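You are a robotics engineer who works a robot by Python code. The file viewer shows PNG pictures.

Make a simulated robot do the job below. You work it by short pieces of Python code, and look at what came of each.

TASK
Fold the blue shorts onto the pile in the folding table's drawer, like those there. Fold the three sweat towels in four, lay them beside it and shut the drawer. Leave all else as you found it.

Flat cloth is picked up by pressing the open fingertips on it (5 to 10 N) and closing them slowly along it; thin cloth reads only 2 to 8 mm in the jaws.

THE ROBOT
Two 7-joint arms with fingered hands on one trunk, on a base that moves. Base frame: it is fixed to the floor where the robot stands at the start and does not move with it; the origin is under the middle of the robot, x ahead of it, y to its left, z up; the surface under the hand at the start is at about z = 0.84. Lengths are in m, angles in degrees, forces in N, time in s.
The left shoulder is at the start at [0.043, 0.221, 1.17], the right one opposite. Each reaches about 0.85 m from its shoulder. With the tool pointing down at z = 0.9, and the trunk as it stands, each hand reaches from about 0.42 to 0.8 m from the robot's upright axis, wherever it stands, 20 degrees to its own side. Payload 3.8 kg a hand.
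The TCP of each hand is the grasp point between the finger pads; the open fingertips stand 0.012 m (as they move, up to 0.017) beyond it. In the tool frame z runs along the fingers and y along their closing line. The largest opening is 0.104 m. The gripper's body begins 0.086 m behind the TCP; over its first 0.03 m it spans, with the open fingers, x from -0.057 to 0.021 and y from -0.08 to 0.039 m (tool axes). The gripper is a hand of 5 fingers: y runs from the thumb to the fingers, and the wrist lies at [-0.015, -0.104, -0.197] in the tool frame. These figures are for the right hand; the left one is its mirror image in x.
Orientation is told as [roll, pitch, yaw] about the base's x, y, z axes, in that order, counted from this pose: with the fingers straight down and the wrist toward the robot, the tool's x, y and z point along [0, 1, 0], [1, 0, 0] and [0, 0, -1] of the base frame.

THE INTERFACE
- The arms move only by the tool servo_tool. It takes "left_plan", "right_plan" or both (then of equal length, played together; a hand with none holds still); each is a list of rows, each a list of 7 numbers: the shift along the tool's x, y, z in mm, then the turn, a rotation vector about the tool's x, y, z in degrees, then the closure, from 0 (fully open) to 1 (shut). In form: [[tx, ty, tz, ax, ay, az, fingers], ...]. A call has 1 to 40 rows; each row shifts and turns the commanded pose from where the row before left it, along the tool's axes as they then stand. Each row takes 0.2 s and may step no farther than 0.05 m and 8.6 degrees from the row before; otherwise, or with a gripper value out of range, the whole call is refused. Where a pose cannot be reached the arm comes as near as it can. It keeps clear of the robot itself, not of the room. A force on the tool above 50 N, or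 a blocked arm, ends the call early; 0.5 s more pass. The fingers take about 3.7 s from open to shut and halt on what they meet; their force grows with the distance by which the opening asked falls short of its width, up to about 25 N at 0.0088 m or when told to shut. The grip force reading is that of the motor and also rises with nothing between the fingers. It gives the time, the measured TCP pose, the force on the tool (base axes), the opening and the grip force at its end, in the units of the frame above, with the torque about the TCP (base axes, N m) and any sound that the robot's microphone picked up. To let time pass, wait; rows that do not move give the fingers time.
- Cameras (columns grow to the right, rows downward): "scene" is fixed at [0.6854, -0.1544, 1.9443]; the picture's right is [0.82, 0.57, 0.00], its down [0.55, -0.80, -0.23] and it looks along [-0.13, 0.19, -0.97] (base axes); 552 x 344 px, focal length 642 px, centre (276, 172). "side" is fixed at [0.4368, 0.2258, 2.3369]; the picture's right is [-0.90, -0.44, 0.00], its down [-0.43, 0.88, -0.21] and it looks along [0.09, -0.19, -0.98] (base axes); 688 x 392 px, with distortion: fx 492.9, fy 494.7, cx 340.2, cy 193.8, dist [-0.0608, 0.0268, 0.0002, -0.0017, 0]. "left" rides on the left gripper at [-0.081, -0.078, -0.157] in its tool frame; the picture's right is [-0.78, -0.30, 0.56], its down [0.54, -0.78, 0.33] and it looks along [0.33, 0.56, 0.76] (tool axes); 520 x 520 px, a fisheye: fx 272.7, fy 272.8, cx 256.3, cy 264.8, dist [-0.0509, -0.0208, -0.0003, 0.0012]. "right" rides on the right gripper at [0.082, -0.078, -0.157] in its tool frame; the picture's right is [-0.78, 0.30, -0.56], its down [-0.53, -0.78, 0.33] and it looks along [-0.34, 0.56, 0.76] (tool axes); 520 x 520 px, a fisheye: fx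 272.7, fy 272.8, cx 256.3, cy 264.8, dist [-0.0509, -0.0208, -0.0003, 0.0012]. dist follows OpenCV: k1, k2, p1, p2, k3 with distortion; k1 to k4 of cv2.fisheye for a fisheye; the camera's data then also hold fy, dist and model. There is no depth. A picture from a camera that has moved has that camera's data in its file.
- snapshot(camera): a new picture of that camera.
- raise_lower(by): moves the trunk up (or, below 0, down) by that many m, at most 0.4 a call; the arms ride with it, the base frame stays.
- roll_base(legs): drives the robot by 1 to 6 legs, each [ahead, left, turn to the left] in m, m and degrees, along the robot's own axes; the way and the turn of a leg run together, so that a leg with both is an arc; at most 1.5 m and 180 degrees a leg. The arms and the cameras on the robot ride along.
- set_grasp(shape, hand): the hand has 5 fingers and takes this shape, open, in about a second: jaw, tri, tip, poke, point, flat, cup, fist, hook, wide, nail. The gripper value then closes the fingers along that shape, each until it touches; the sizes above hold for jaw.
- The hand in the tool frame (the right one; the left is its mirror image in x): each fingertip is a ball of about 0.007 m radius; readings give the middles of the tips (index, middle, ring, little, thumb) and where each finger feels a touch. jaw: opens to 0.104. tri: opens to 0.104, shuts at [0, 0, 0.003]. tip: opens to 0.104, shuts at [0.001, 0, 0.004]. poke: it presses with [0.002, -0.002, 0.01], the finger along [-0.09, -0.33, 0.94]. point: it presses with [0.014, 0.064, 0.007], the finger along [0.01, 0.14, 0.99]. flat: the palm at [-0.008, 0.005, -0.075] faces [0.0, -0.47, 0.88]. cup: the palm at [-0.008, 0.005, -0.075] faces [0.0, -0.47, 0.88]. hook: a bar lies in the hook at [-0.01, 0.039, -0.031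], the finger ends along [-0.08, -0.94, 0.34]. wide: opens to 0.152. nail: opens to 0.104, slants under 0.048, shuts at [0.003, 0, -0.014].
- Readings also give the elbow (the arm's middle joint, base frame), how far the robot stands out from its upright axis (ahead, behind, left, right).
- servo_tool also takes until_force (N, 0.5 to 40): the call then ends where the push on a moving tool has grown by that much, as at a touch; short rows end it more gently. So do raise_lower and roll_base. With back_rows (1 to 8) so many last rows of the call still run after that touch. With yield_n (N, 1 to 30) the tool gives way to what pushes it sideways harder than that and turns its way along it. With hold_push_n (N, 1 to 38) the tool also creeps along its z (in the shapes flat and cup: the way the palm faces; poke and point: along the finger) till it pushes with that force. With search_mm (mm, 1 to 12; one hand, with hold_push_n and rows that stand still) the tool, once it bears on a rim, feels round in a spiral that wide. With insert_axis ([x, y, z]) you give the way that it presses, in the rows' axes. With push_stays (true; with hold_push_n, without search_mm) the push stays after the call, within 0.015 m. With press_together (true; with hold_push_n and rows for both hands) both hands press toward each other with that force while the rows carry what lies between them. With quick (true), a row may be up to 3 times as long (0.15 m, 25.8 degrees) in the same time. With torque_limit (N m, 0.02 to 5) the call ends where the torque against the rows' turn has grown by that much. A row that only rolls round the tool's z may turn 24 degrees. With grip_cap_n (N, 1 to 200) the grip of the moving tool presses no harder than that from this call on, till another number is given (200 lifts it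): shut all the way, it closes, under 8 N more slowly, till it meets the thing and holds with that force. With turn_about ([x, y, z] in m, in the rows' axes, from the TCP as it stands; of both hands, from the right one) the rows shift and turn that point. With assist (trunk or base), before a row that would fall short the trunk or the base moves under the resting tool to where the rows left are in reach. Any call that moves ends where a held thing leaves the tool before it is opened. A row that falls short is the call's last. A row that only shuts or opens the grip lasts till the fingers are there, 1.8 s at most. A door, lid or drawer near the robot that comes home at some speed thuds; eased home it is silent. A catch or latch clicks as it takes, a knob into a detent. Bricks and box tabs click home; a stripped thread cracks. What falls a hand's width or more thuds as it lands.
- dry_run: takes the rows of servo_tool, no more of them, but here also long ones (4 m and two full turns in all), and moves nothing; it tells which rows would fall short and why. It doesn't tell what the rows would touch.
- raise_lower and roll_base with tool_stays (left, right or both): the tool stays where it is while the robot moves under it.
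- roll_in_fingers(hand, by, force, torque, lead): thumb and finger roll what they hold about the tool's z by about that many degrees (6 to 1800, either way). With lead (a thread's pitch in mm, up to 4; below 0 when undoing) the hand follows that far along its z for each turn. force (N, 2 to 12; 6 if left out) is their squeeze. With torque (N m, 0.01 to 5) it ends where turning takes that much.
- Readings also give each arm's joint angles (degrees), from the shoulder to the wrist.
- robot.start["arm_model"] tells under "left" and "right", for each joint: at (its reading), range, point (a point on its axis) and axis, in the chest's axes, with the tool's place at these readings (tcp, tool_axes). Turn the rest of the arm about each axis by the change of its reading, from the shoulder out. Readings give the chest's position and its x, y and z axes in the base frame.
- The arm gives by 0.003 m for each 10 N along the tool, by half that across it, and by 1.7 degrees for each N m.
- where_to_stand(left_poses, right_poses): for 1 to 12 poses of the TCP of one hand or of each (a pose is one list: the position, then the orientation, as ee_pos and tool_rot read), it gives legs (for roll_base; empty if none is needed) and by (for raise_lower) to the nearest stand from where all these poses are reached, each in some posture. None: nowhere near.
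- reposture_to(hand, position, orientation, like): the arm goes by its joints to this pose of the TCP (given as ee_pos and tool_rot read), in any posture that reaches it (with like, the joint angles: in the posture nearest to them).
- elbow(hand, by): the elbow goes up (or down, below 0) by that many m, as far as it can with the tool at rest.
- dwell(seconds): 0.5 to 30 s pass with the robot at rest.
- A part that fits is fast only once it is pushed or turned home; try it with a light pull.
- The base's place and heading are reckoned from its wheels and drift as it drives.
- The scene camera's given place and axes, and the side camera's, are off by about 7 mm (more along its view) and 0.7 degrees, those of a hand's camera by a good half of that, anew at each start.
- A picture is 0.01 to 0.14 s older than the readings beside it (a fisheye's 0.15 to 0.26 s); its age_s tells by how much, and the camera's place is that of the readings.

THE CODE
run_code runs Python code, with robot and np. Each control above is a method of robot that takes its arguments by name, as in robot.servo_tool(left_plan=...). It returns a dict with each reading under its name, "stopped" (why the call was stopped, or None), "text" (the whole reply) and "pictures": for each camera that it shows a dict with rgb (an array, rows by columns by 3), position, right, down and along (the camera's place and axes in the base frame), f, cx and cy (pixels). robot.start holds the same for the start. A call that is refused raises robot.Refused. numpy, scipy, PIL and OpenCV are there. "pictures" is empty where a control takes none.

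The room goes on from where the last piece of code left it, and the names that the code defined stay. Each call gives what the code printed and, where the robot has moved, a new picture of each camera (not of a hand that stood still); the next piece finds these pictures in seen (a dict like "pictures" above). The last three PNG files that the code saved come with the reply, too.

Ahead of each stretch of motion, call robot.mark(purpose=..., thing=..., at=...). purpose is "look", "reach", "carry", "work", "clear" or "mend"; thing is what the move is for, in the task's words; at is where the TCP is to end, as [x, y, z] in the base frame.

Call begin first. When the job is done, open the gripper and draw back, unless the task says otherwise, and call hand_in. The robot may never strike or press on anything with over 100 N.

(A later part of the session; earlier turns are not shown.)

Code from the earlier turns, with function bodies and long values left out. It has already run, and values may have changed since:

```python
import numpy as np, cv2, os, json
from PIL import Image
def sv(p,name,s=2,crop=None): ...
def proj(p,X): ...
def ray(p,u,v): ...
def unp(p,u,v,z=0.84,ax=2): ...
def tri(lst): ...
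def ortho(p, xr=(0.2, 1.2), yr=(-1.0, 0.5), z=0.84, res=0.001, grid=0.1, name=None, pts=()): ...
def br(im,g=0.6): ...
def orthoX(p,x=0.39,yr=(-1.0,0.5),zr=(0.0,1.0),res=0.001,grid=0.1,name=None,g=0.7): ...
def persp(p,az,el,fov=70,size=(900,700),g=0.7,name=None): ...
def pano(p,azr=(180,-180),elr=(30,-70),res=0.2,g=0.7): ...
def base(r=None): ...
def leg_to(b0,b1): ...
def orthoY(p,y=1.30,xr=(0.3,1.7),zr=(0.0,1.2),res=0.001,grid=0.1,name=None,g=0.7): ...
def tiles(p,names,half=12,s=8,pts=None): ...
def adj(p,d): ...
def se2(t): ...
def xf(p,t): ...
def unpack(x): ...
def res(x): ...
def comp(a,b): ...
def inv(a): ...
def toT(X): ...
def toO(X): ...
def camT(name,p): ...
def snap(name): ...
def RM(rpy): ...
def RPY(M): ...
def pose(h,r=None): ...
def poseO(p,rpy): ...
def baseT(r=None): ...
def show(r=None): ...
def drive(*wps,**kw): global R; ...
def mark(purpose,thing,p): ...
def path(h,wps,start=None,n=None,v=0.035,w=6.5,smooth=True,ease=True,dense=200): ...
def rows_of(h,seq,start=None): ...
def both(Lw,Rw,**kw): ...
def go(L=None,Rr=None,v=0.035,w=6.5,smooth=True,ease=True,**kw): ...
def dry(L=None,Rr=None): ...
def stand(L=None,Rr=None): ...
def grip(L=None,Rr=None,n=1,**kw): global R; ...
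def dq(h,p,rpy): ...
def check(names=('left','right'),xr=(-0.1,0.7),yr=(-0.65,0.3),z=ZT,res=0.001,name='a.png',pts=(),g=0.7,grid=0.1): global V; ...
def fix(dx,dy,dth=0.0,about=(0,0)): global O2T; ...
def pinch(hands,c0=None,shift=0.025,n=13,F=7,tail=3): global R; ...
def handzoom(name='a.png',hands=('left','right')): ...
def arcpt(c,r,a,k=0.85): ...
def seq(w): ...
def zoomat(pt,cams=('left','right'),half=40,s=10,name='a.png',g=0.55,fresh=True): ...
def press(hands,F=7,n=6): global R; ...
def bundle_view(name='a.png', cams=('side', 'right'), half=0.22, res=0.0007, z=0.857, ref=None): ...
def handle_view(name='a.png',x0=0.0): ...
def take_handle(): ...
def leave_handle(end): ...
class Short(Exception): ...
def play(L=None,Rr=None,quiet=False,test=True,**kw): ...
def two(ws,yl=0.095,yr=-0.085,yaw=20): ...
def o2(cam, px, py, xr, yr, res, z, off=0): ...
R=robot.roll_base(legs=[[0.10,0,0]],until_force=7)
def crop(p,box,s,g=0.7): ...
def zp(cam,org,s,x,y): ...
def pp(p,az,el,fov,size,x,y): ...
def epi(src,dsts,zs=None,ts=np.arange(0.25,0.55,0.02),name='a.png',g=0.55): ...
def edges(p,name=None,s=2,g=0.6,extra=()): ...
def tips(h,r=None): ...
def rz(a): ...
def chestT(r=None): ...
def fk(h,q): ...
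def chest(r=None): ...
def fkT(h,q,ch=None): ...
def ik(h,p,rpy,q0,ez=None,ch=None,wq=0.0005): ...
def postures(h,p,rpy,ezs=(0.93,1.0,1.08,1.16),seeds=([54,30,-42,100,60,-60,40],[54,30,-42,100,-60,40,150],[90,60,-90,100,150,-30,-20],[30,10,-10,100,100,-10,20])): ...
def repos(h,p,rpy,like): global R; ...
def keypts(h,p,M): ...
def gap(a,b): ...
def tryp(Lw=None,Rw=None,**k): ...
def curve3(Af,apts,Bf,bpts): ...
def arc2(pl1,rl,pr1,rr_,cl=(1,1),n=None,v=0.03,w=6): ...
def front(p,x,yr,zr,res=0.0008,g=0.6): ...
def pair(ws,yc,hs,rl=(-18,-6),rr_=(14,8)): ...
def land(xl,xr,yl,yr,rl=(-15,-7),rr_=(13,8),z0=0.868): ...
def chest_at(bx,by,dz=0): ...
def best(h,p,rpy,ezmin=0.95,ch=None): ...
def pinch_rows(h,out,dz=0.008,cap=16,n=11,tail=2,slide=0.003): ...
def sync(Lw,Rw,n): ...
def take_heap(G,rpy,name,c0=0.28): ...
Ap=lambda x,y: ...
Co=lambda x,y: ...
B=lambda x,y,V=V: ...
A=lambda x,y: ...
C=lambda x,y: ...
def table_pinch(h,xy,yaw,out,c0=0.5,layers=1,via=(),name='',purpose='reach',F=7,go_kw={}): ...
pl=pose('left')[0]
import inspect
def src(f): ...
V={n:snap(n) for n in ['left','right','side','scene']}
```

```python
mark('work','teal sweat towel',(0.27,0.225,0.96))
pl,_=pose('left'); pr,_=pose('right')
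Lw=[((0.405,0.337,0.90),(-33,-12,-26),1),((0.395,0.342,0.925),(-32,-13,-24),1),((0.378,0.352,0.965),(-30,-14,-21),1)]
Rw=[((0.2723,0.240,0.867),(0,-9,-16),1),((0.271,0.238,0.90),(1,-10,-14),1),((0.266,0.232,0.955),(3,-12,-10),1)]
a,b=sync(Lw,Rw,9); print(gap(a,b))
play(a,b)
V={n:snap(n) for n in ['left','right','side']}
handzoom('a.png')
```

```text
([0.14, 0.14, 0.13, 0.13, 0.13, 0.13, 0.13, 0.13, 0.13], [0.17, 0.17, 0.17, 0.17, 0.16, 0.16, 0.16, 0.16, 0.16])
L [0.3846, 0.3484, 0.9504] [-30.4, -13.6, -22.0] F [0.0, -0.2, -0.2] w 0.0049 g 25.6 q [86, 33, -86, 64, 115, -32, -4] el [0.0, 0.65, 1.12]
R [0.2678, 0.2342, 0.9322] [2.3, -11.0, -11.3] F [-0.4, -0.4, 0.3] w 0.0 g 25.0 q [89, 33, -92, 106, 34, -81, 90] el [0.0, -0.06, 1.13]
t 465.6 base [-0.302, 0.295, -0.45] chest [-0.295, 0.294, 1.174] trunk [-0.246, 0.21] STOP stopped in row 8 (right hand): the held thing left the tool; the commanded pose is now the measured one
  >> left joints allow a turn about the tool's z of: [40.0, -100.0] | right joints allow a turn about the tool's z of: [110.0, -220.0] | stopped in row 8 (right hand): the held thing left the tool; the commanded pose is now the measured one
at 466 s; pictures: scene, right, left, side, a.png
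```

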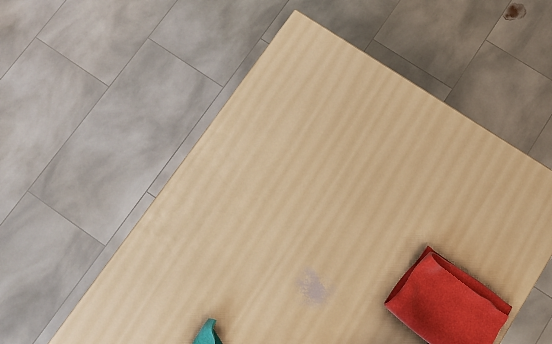

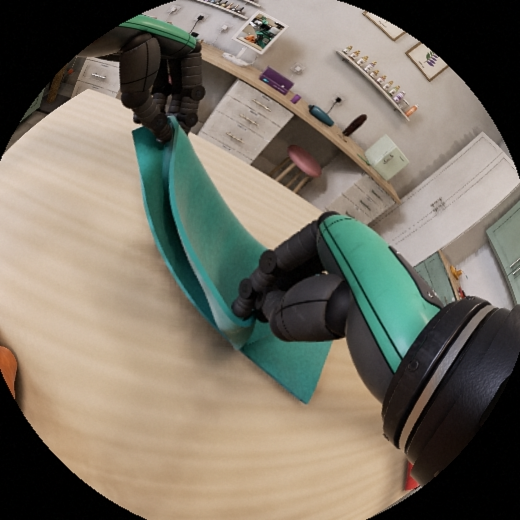

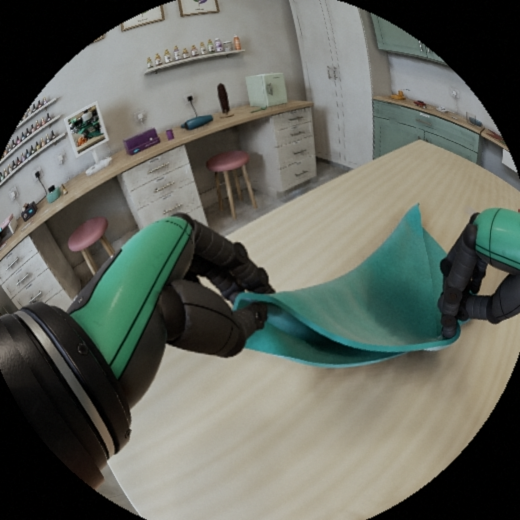

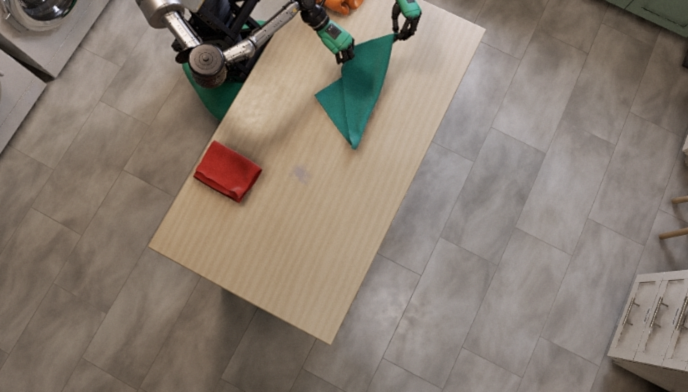

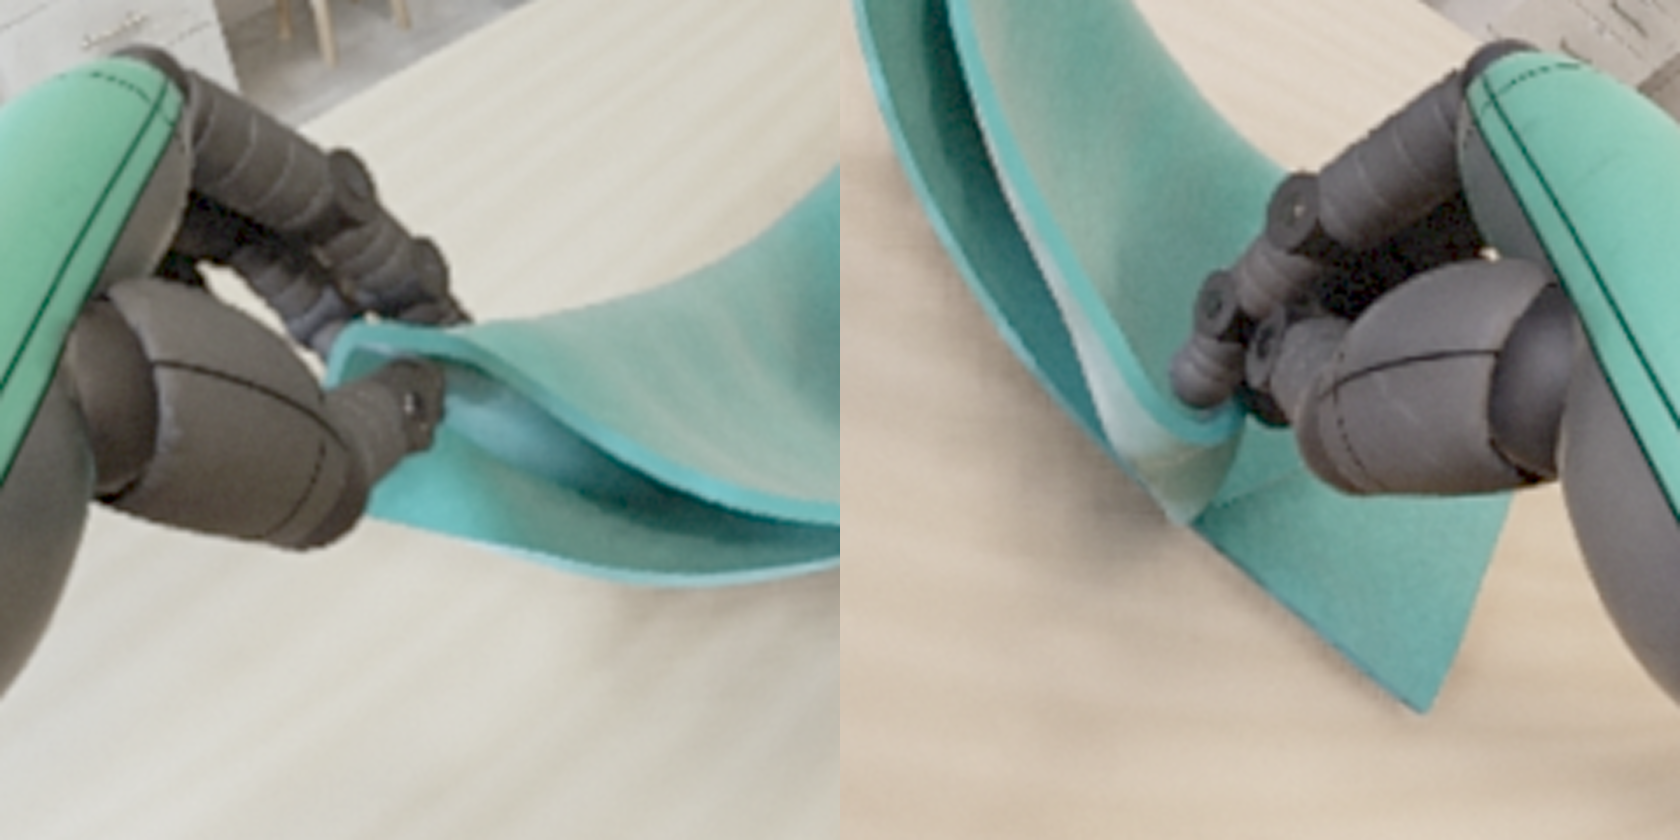

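```python
V={n:snap(n) for n in ['left','right','side']}
zoomat((0.268,0.234,0.91),cams=(V['left'],V['right']),half=60,s=7,name='a.png')
zoomat((0.30,0.2,0.86),cams=(V['side'],),half=80,s=6,name='b.png')
print(R['right_fingertips'], R.get('right_touch'))
print(tips('right'))
```

```text
[[0.0046, -0.0007, 0.0005], [-0.0108, 0.0031, 0.0013], [-0.0274, 0.0015, 0.0001], [-0.0417, 0.0037, -0.0113], [-0.0018, 0.0166, -0.007]] None
[[0.26813106 0.23889387 0.93175723]
 [0.26905899 0.22305294 0.93109096]
 [0.26417344 0.20706407 0.93130872]
 [0.2613903  0.1925828  0.9423467 ]
 [0.28212616 0.22928294 0.94216237]]
at 466 s; pictures: a.png, b.png
```

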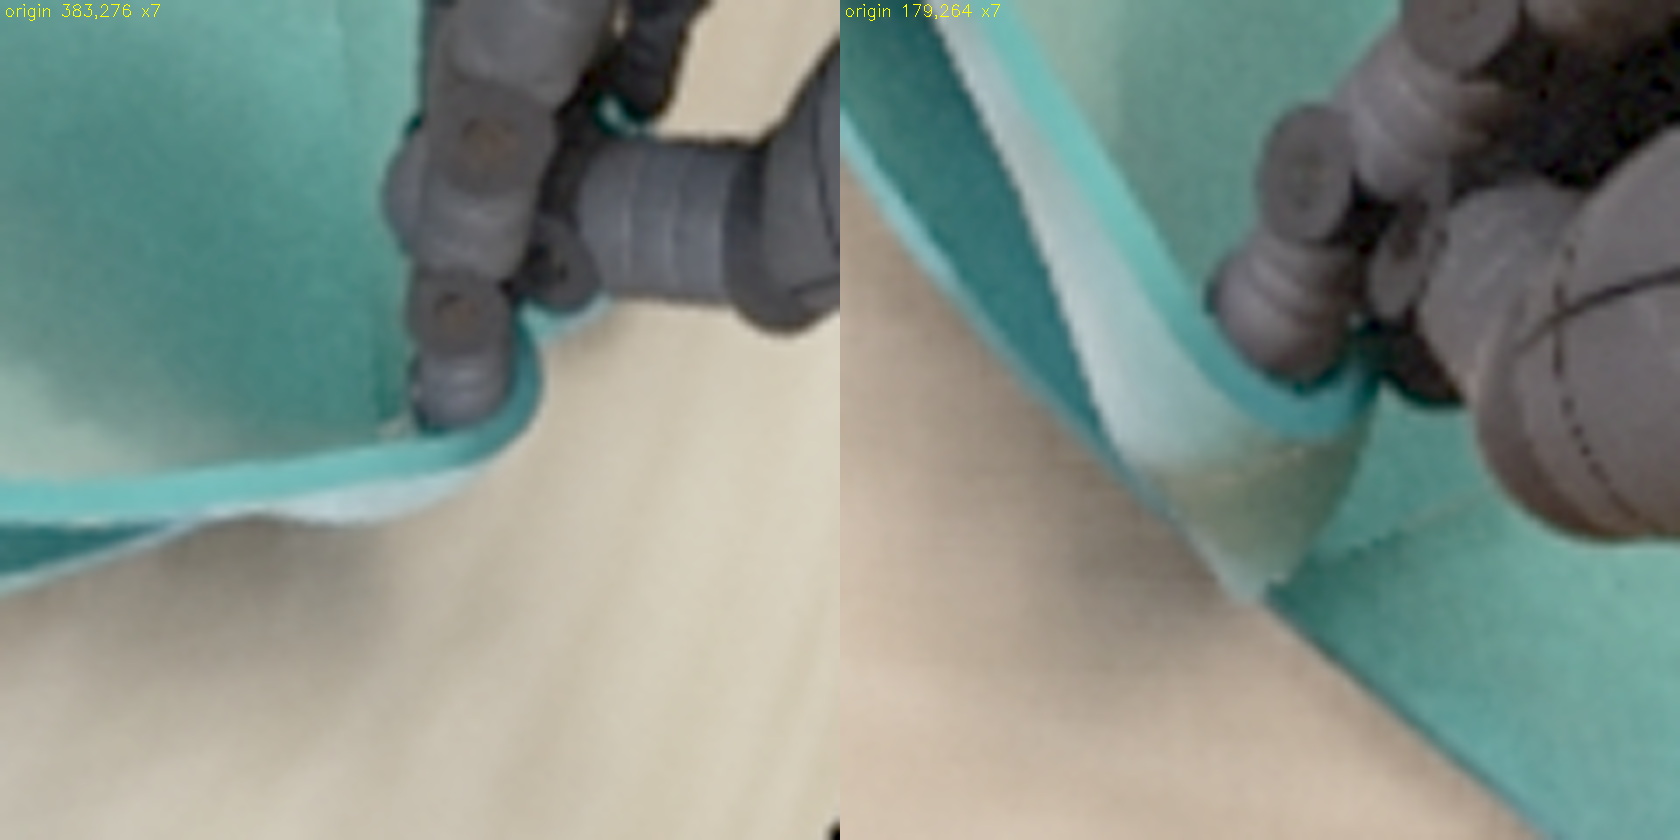

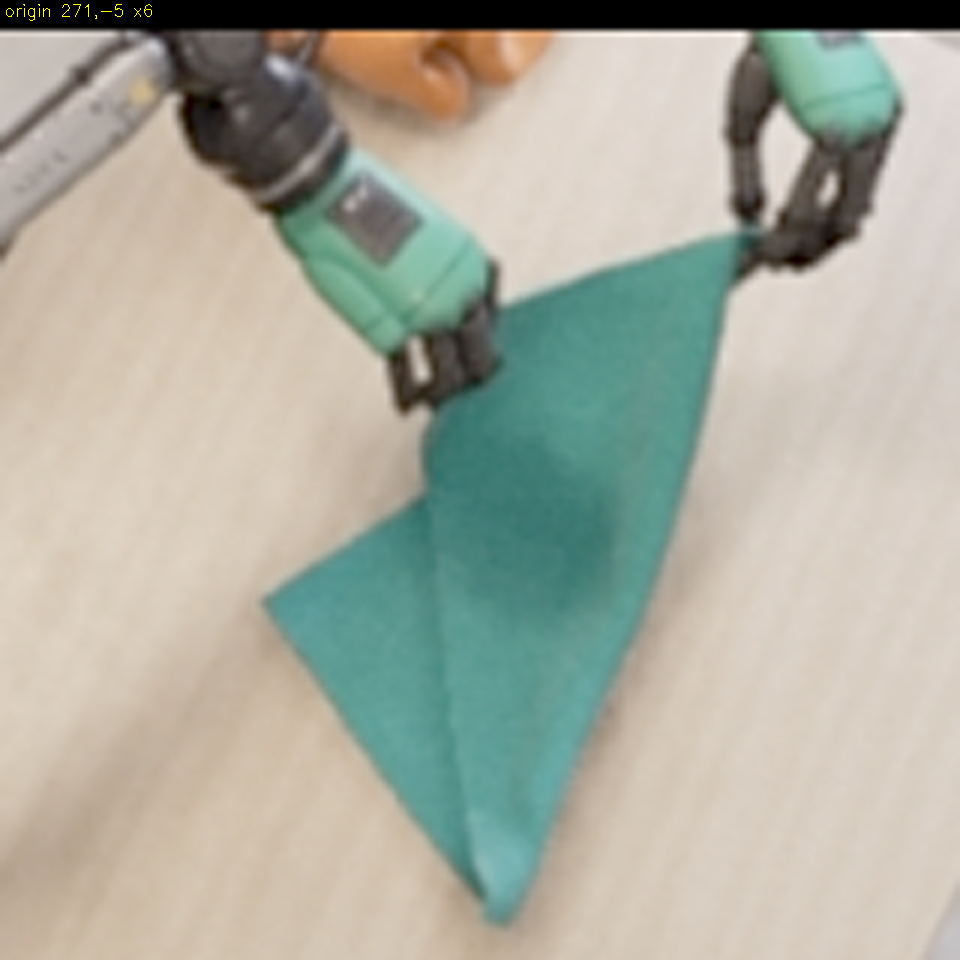

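```python
mark('work','teal sweat towel',(0.262,0.205,1.02))
a,b=arc2((0.345,0.367,1.025),(-27,-16,-15),(0.262,0.205,1.02),(6,-15,-4),v=0.018)
print(gap(a,b)); play(a,b)
V={n:snap(n) for n in ['left','right','side']}
handzoom('a.png'); print(R['right_fingertips'])
```

```text
([0.13, 0.13, 0.13, 0.14, 0.14, 0.14, 0.14], [0.17, 0.17, 0.17, 0.17, 0.18, 0.18, 0.18])
L [0.3453, 0.3672, 1.0252] [-27.3, -15.9, -15.2] F [0.3, -0.5, -0.3] w 0.0049 g 25.1 q [104, 46, -101, 89, 91, -25, 35] el [-0.03, 0.7, 1.19]
R [0.2618, 0.2049, 1.0196] [5.9, -14.8, -3.9] F [-0.4, 0.1, 0.2] w 0.0 g 2.9 q [95, 46, -86, 116, 41, -74, 81] el [-0.03, -0.12, 1.17]
t 468.0 base [-0.302, 0.295, -0.45] chest [-0.295, 0.294, 1.174] trunk [-0.246, 0.21] STOP None
  >> left joints allow a turn about the tool's z of: [0.0, -130.0] | right joints allow a turn about the tool's z of: [110.0, -220.0]
[[0.0089, -0.0003, 0.0002], [-0.012, 0.0043, 0.0015], [-0.0284, 0.0025, 0.0002], [-0.0416, 0.0057, -0.0112], [-0.0015, 0.0163, -0.0045]]
at 469 s; pictures: scene, right, left, side, a.png
```

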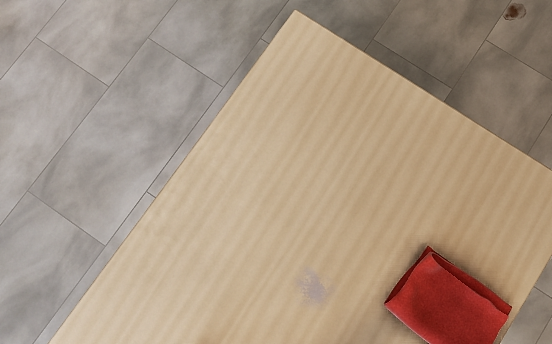

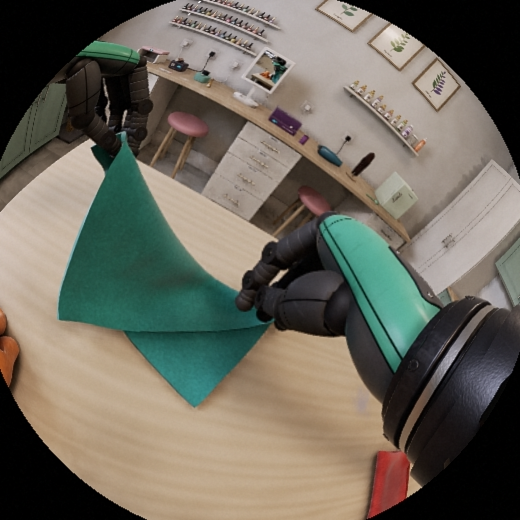

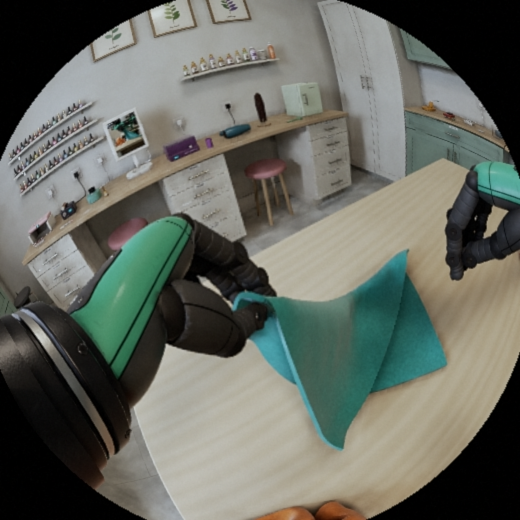

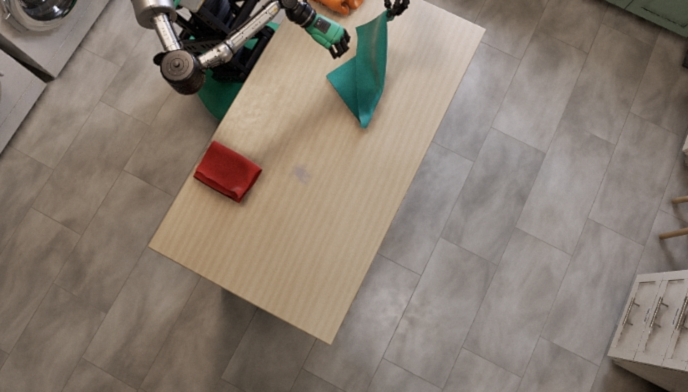

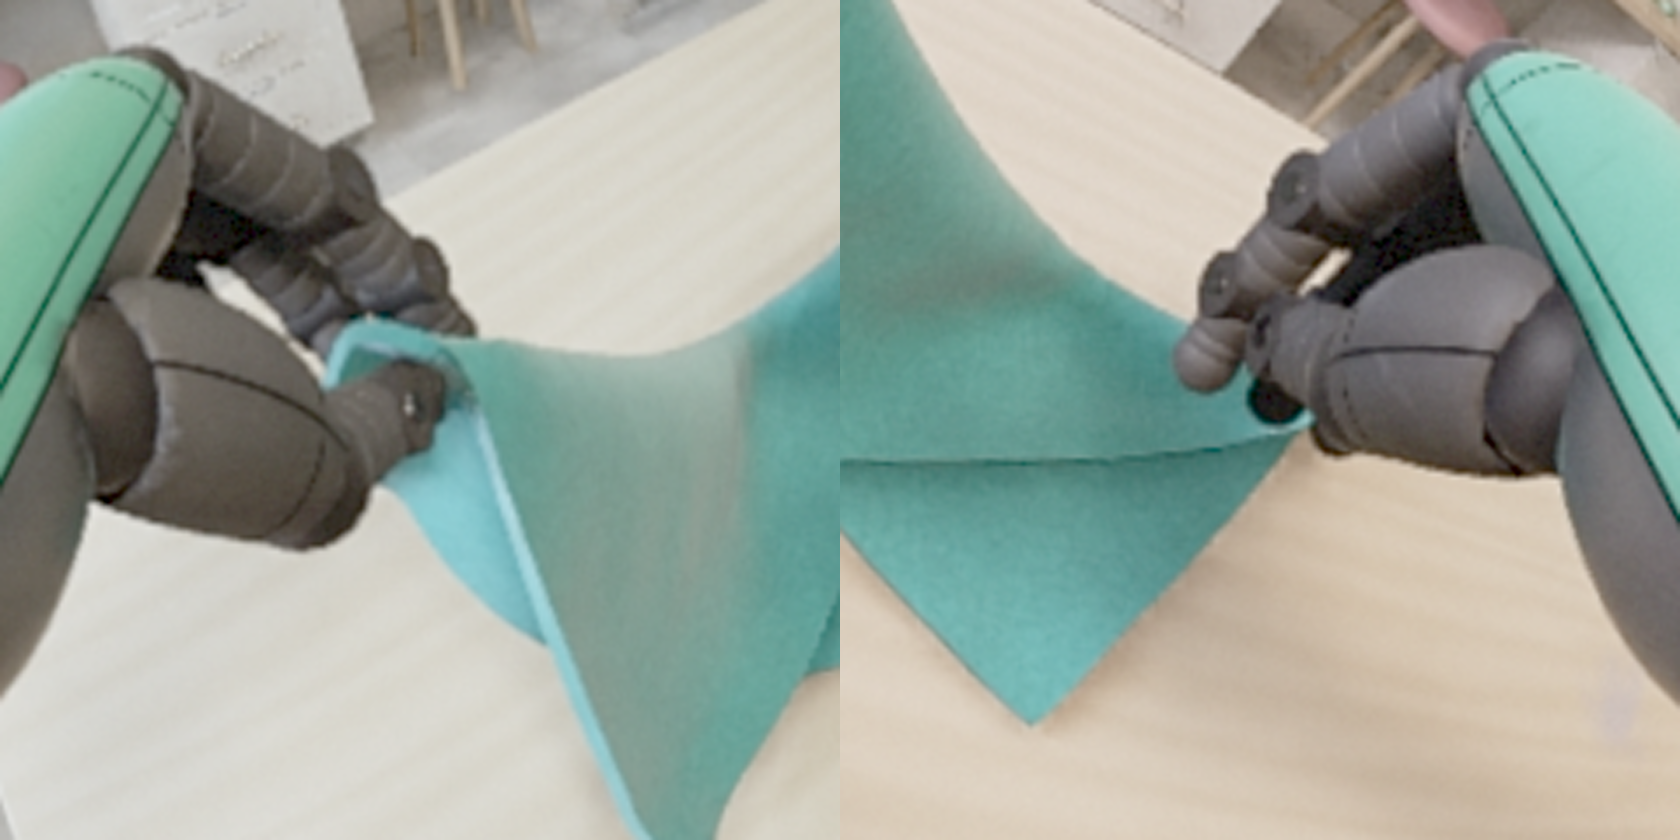

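```python
V={n:snap(n) for n in ['left','right','side']}
sv(V['right'],'a.png',3,crop=(20,100,320,430)) if False else None
def cz(p,box,s,name,g=0.6):
    im=cv2.resize(br(p['rgb'][box[1]:box[3],box[0]:box[2]],g),None,fx=s,fy=s,interpolation=cv2.INTER_CUBIC); Image.fromarray(im).save(name)
cz(V['right'],(30,110,300,420),3,'a.png'); cz(V['left'],(220,230,470,470),4,'b.png'); cz(V['side'],(300,0,430,140),7,'c.png')
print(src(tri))
```

```text
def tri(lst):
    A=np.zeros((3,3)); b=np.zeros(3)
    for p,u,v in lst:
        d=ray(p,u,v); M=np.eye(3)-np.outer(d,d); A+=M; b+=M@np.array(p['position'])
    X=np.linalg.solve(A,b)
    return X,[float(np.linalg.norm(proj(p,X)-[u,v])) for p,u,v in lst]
at 469 s; pictures: a.png, b.png, c.png
```

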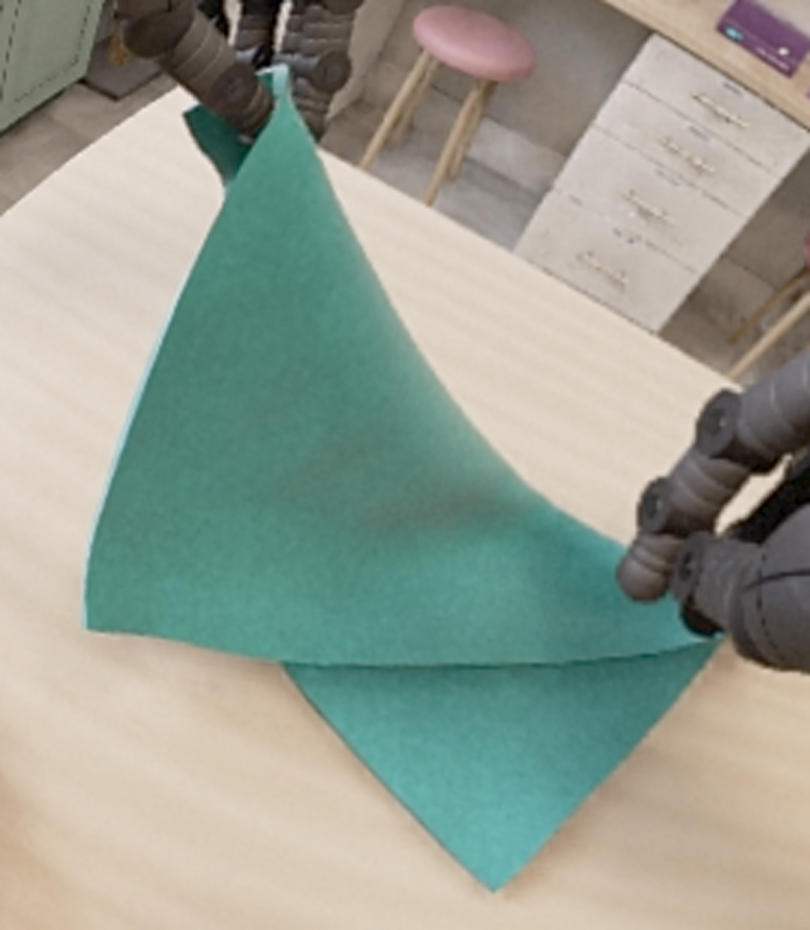

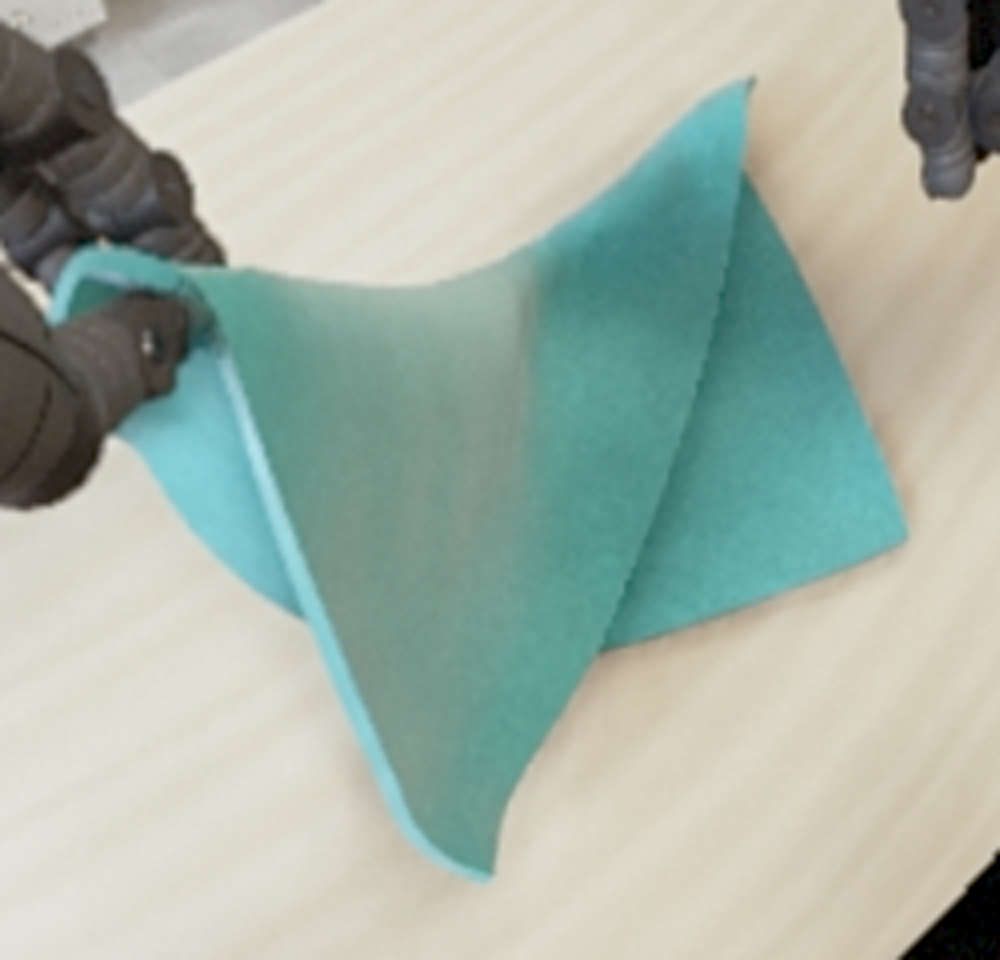

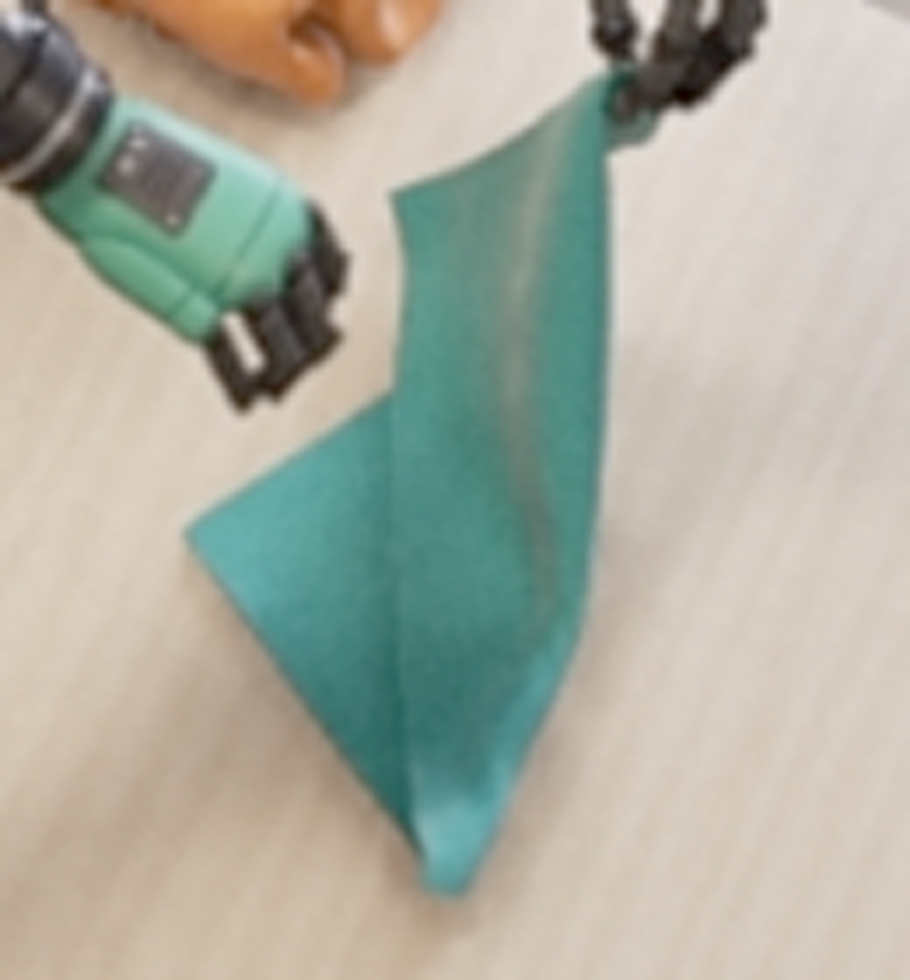

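```python
Rr_=lambda x,y: zp(V['right'],(30,110),3,x,y); Ll_=lambda x,y: zp(V['left'],(220,230),4,x,y); Ss_=lambda x,y: zp(V['side'],(300,0),7,x,y)
print('W',tri([Rr_(88,630),Ll_(490,880)]),tri([Rr_(88,630),Ll_(490,880),Ss_(391,191)]))
print('low',tri([Rr_(497,892),Ll_(908,538)]),tri([Rr_(497,892),Ll_(908,538),Ss_(184,536)]))
print('far',tri([Ll_(752,78),Ss_(450,897)]))
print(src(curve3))
```

```text
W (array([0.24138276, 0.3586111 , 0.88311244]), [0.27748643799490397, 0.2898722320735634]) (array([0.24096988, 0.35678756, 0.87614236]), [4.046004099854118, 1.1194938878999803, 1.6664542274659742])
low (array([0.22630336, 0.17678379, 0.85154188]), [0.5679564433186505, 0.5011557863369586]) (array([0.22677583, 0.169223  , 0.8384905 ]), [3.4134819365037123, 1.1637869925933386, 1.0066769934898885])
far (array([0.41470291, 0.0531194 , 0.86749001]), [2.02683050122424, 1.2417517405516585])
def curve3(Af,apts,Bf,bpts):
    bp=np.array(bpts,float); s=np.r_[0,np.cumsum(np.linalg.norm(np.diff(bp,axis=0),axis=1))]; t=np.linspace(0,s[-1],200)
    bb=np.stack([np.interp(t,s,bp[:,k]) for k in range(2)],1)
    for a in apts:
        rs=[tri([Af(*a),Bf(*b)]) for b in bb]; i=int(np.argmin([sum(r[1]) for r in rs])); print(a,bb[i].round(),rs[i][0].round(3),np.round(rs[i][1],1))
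at 469 s; pictures: none, as the robot has not moved
```

```python
print('short'); curve3(Rr_,[(88,590),(97,540),(115,470),(150,370),(200,240)],Ll_,[(490,880),(450,866),(410,830),(370,755),(300,600),(220,350)])
print('long'); curve3(Rr_,[(130,634),(180,643),(280,662),(400,666),(550,660)],Ll_,[(490,880),(497,830),(525,775),(570,710),(600,650),(660,500),(720,310),(745,170)])
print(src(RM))
```

```text
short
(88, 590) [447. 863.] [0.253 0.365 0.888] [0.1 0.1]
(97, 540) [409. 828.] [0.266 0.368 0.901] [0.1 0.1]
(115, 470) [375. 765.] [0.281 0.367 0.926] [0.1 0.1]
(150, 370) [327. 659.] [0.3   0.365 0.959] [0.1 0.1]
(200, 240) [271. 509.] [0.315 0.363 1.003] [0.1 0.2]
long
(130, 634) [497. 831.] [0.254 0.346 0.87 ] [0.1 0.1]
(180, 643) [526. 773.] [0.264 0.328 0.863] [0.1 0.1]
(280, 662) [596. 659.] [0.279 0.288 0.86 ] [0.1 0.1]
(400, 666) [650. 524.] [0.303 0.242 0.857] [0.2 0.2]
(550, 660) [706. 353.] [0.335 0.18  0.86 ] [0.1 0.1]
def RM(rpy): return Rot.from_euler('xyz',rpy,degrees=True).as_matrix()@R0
at 469 s; pictures: none, as the robot has not moved
```

```python
Lw=[((0.36,0.305,1.03),(-27,-16,-15),1)]
for rp,p in [((0,-48,5),(0.195,0.285,0.93)),((10,-45,5),(0.195,0.285,0.93)),((0,-48,5),(0.277,0.296,0.893)),((15,-45,-5),(0.277,0.296,0.893))]:
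    print(rp,p,tryp(Lw,[(p,rp,0.48)]))
    M=RM(rp); print(keypts('right',np.array(p),M).round(3).tolist(), M.T.round(2).tolist())
a,b=both(Lw,[((0.195,0.285,0.93),(0,-48,5),0.48)]); print(gap(a,b))
```

```text
(0, -48, 5) (0.195, 0.285, 0.93) (8, 'every row is in reach')
[[0.02, 0.352, 0.977], [-0.016, 0.307, 0.983], [-0.019, 0.251, 0.985], [0.079, 0.275, 0.981], [0.163, 0.282, 0.999], [0.195, 0.285, 0.93]] [[-0.09, 1.0, 0.0], [0.67, 0.06, 0.74], [0.74, 0.06, -0.67]]
(10, -45, 5) (0.195, 0.285, 0.93) (7, 'every row is in reach')
[[0.016, 0.323, 0.994], [-0.013, 0.273, 0.997], [-0.009, 0.218, 0.992], [0.085, 0.254, 0.985], [0.169, 0.27, 1.0], [0.195, 0.285, 0.93]] [[-0.21, 0.97, 0.12], [0.7, 0.06, 0.71], [0.68, 0.23, -0.7]]
(0, -48, 5) (0.277, 0.296, 0.893) (8, 'every row is in reach')
[[0.102, 0.363, 0.94], [0.066, 0.318, 0.946], [0.063, 0.262, 0.948], [0.161, 0.286, 0.944], [0.245, 0.293, 0.962], [0.277, 0.296, 0.893]] [[-0.09, 1.0, 0.0], [0.67, 0.06, 0.74], [0.74, 0.06, -0.67]]
(15, -45, -5) (0.277, 0.296, 0.893) (7, 'every row is in reach')
[[0.104, 0.35, 0.96], [0.069, 0.304, 0.959], [0.067, 0.249, 0.951], [0.164, 0.275, 0.947], [0.249, 0.28, 0.962], [0.277, 0.296, 0.893]] [[-0.1, 0.98, 0.18], [0.7, -0.06, 0.71], [0.7, 0.2, -0.68]]
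([0.14, 0.15, 0.16, 0.16, 0.17, 0.17, 0.19, 0.19], [0.18, 0.17, 0.16, 0.16, 0.17, 0.17, 0.19, 0.19])
at 469 s; pictures: scene, side
```

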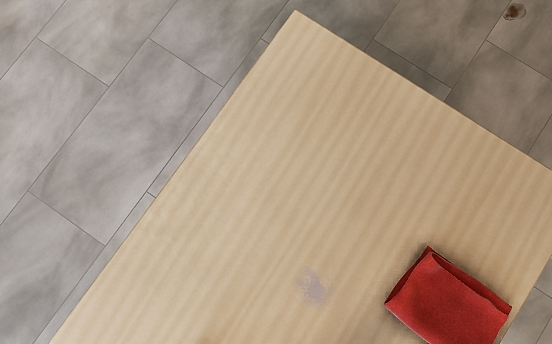

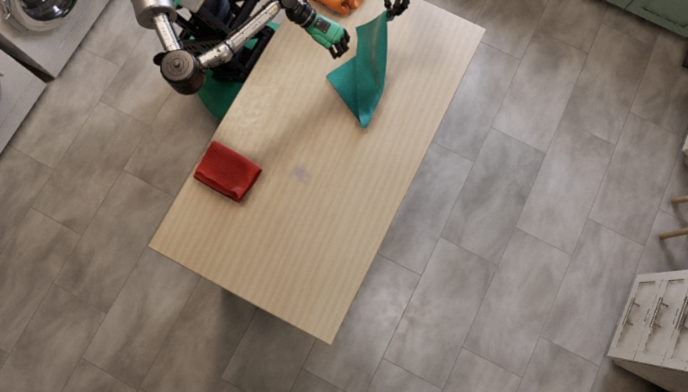

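```python
mark('mend','teal sweat towel',(0.185,0.29,0.93))
go([((0.358,0.315,1.035),(-27,-16,-15),1)],[((0.215,0.245,0.985),(6,-32,-2),0.7),((0.185,0.29,0.93),(8,-47,0),0.48)],v=0.025)
V={n:snap(n) for n in ['left','right','side']}
cz(V['right'],(90,130,360,420),3,'a.png'); cz(V['left'],(220,230,490,500),4,'b.png')
```

```text
L [0.3582, 0.3145, 1.0345] [-26.9, -16.2, -14.8] F [0.2, -0.2, -0.2] w 0.0049 g 24.9 q [105, 37, -101, 84, 84, -26, 46] el [-0.01, 0.67, 1.2]
R [0.1865, 0.2895, 0.9299] [8.0, -47.1, 0.0] F [-2.2, -0.0, 0.9] w 0.0532 g 0.1 q [78, 34, -108, 124, -25, -89, 109] el [-0.02, -0.07, 1.08]
t 471.4 base [-0.302, 0.295, -0.45] chest [-0.295, 0.294, 1.174] trunk [-0.246, 0.21] STOP None
  >> left joints allow a turn about the tool's z of: [0.0, -110.0] | right joints allow a turn about the tool's z of: [100.0, -120.0]
at 472 s; pictures: scene, right, left, side, a.png, b.png
```

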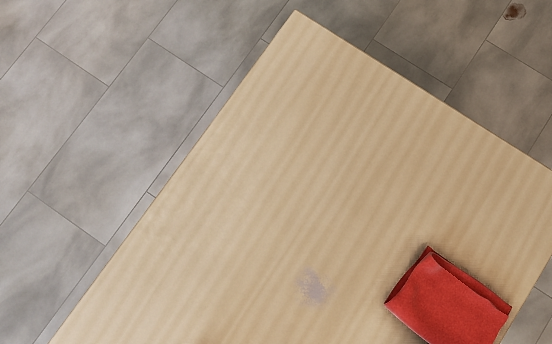

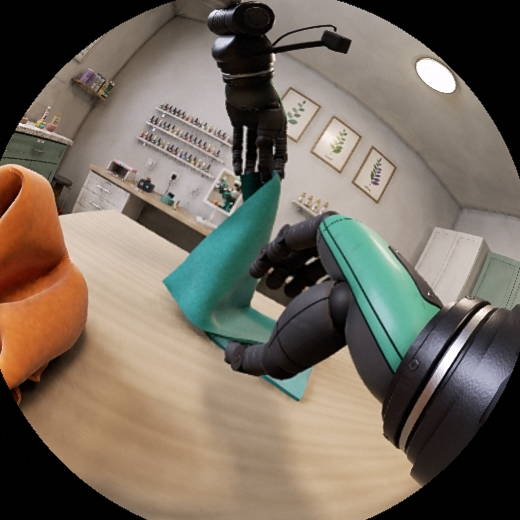

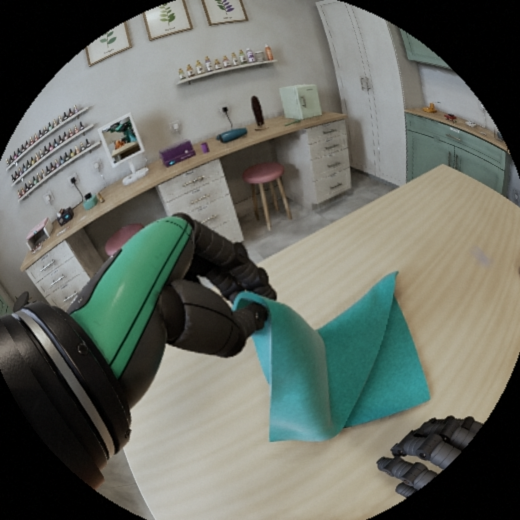

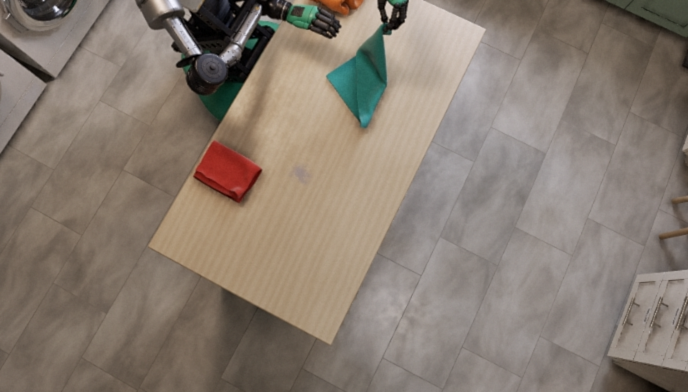

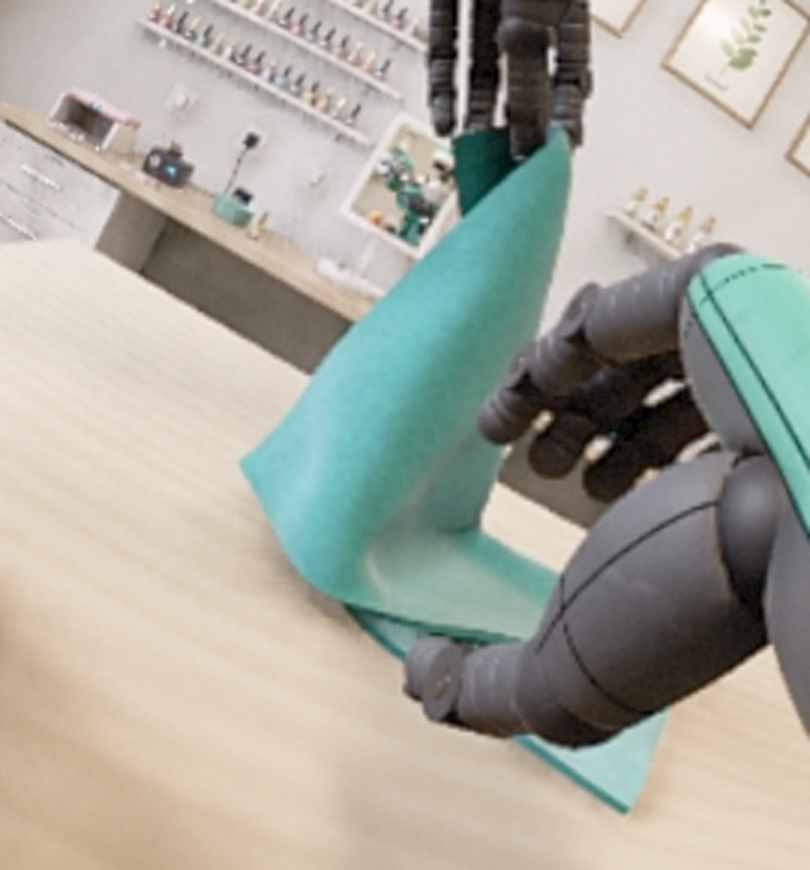

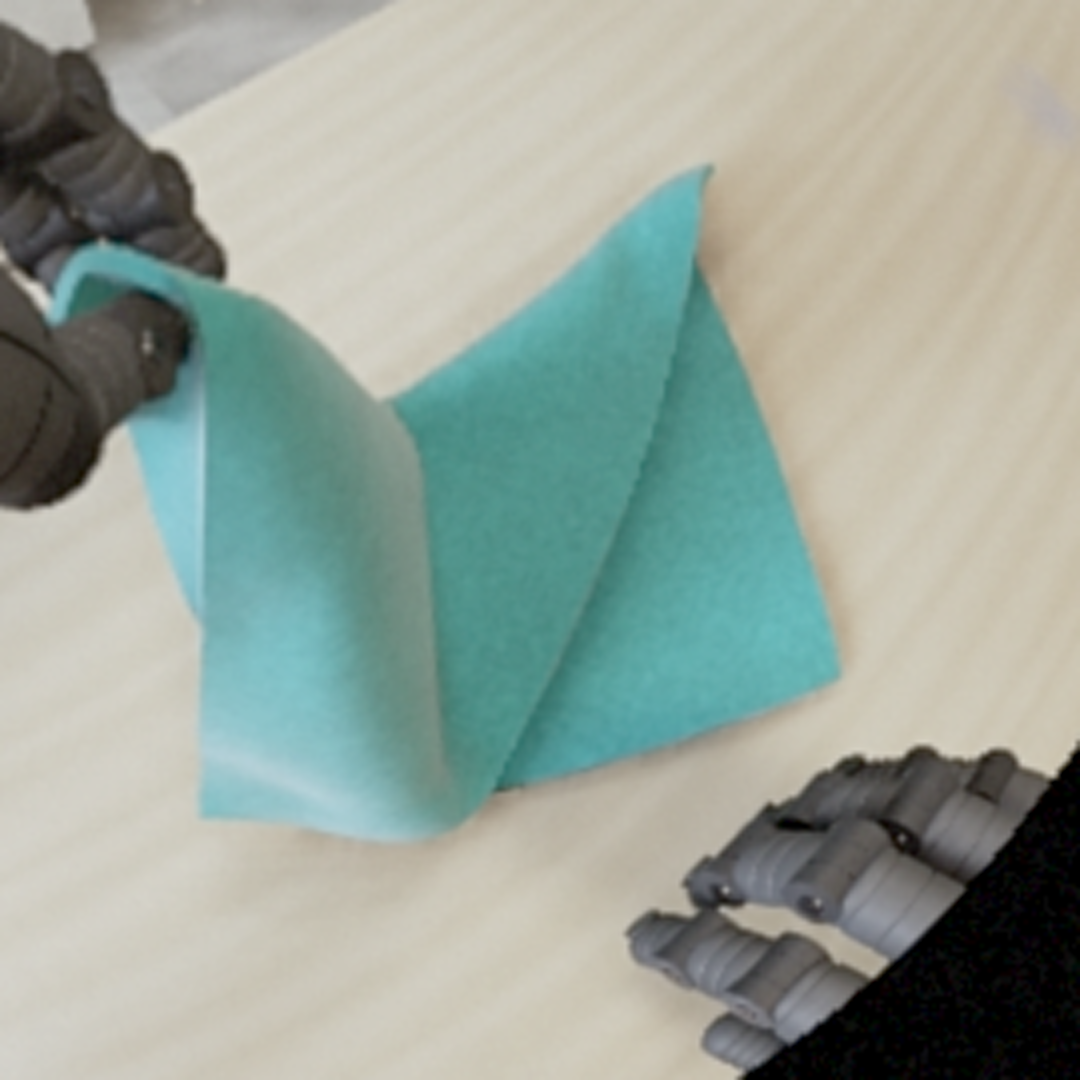

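```python
mark('mend','teal sweat towel',(0.365,0.372,1.02))
go([((0.362,0.372,1.022),(-27,-16,-12),1)],[((0.185,0.325,0.925),(12,-46,-2),0.48)],v=0.018)
V={n:snap(n) for n in ['left','right','side']}
cz(V['right'],(90,130,360,420),3,'a.png'); cz(V['left'],(220,230,490,500),4,'b.png')
```

```text
L [0.3613, 0.372, 1.0225] [-26.6, -16.0, -12.5] F [0.2, -0.4, -0.3] w 0.0049 g 25.1 q [104, 44, -102, 86, 87, -25, 40] el [-0.02, 0.7, 1.19]
R [0.1844, 0.3246, 0.9251] [11.7, -46.0, -1.9] F [-1.9, 0.1, 0.8] w 0.0532 g 0.1 q [75, 28, -106, 121, -24, -89, 110] el [-0.01, -0.04, 1.06]
t 473.3 base [-0.302, 0.295, -0.45] chest [-0.295, 0.294, 1.174] trunk [-0.246, 0.21] STOP None
  >> left joints allow a turn about the tool's z of: [0.0, -120.0] | right joints allow a turn about the tool's z of: [90.0, -360.0]
at 474 s; pictures: scene, right, left, side, a.png, b.png
```

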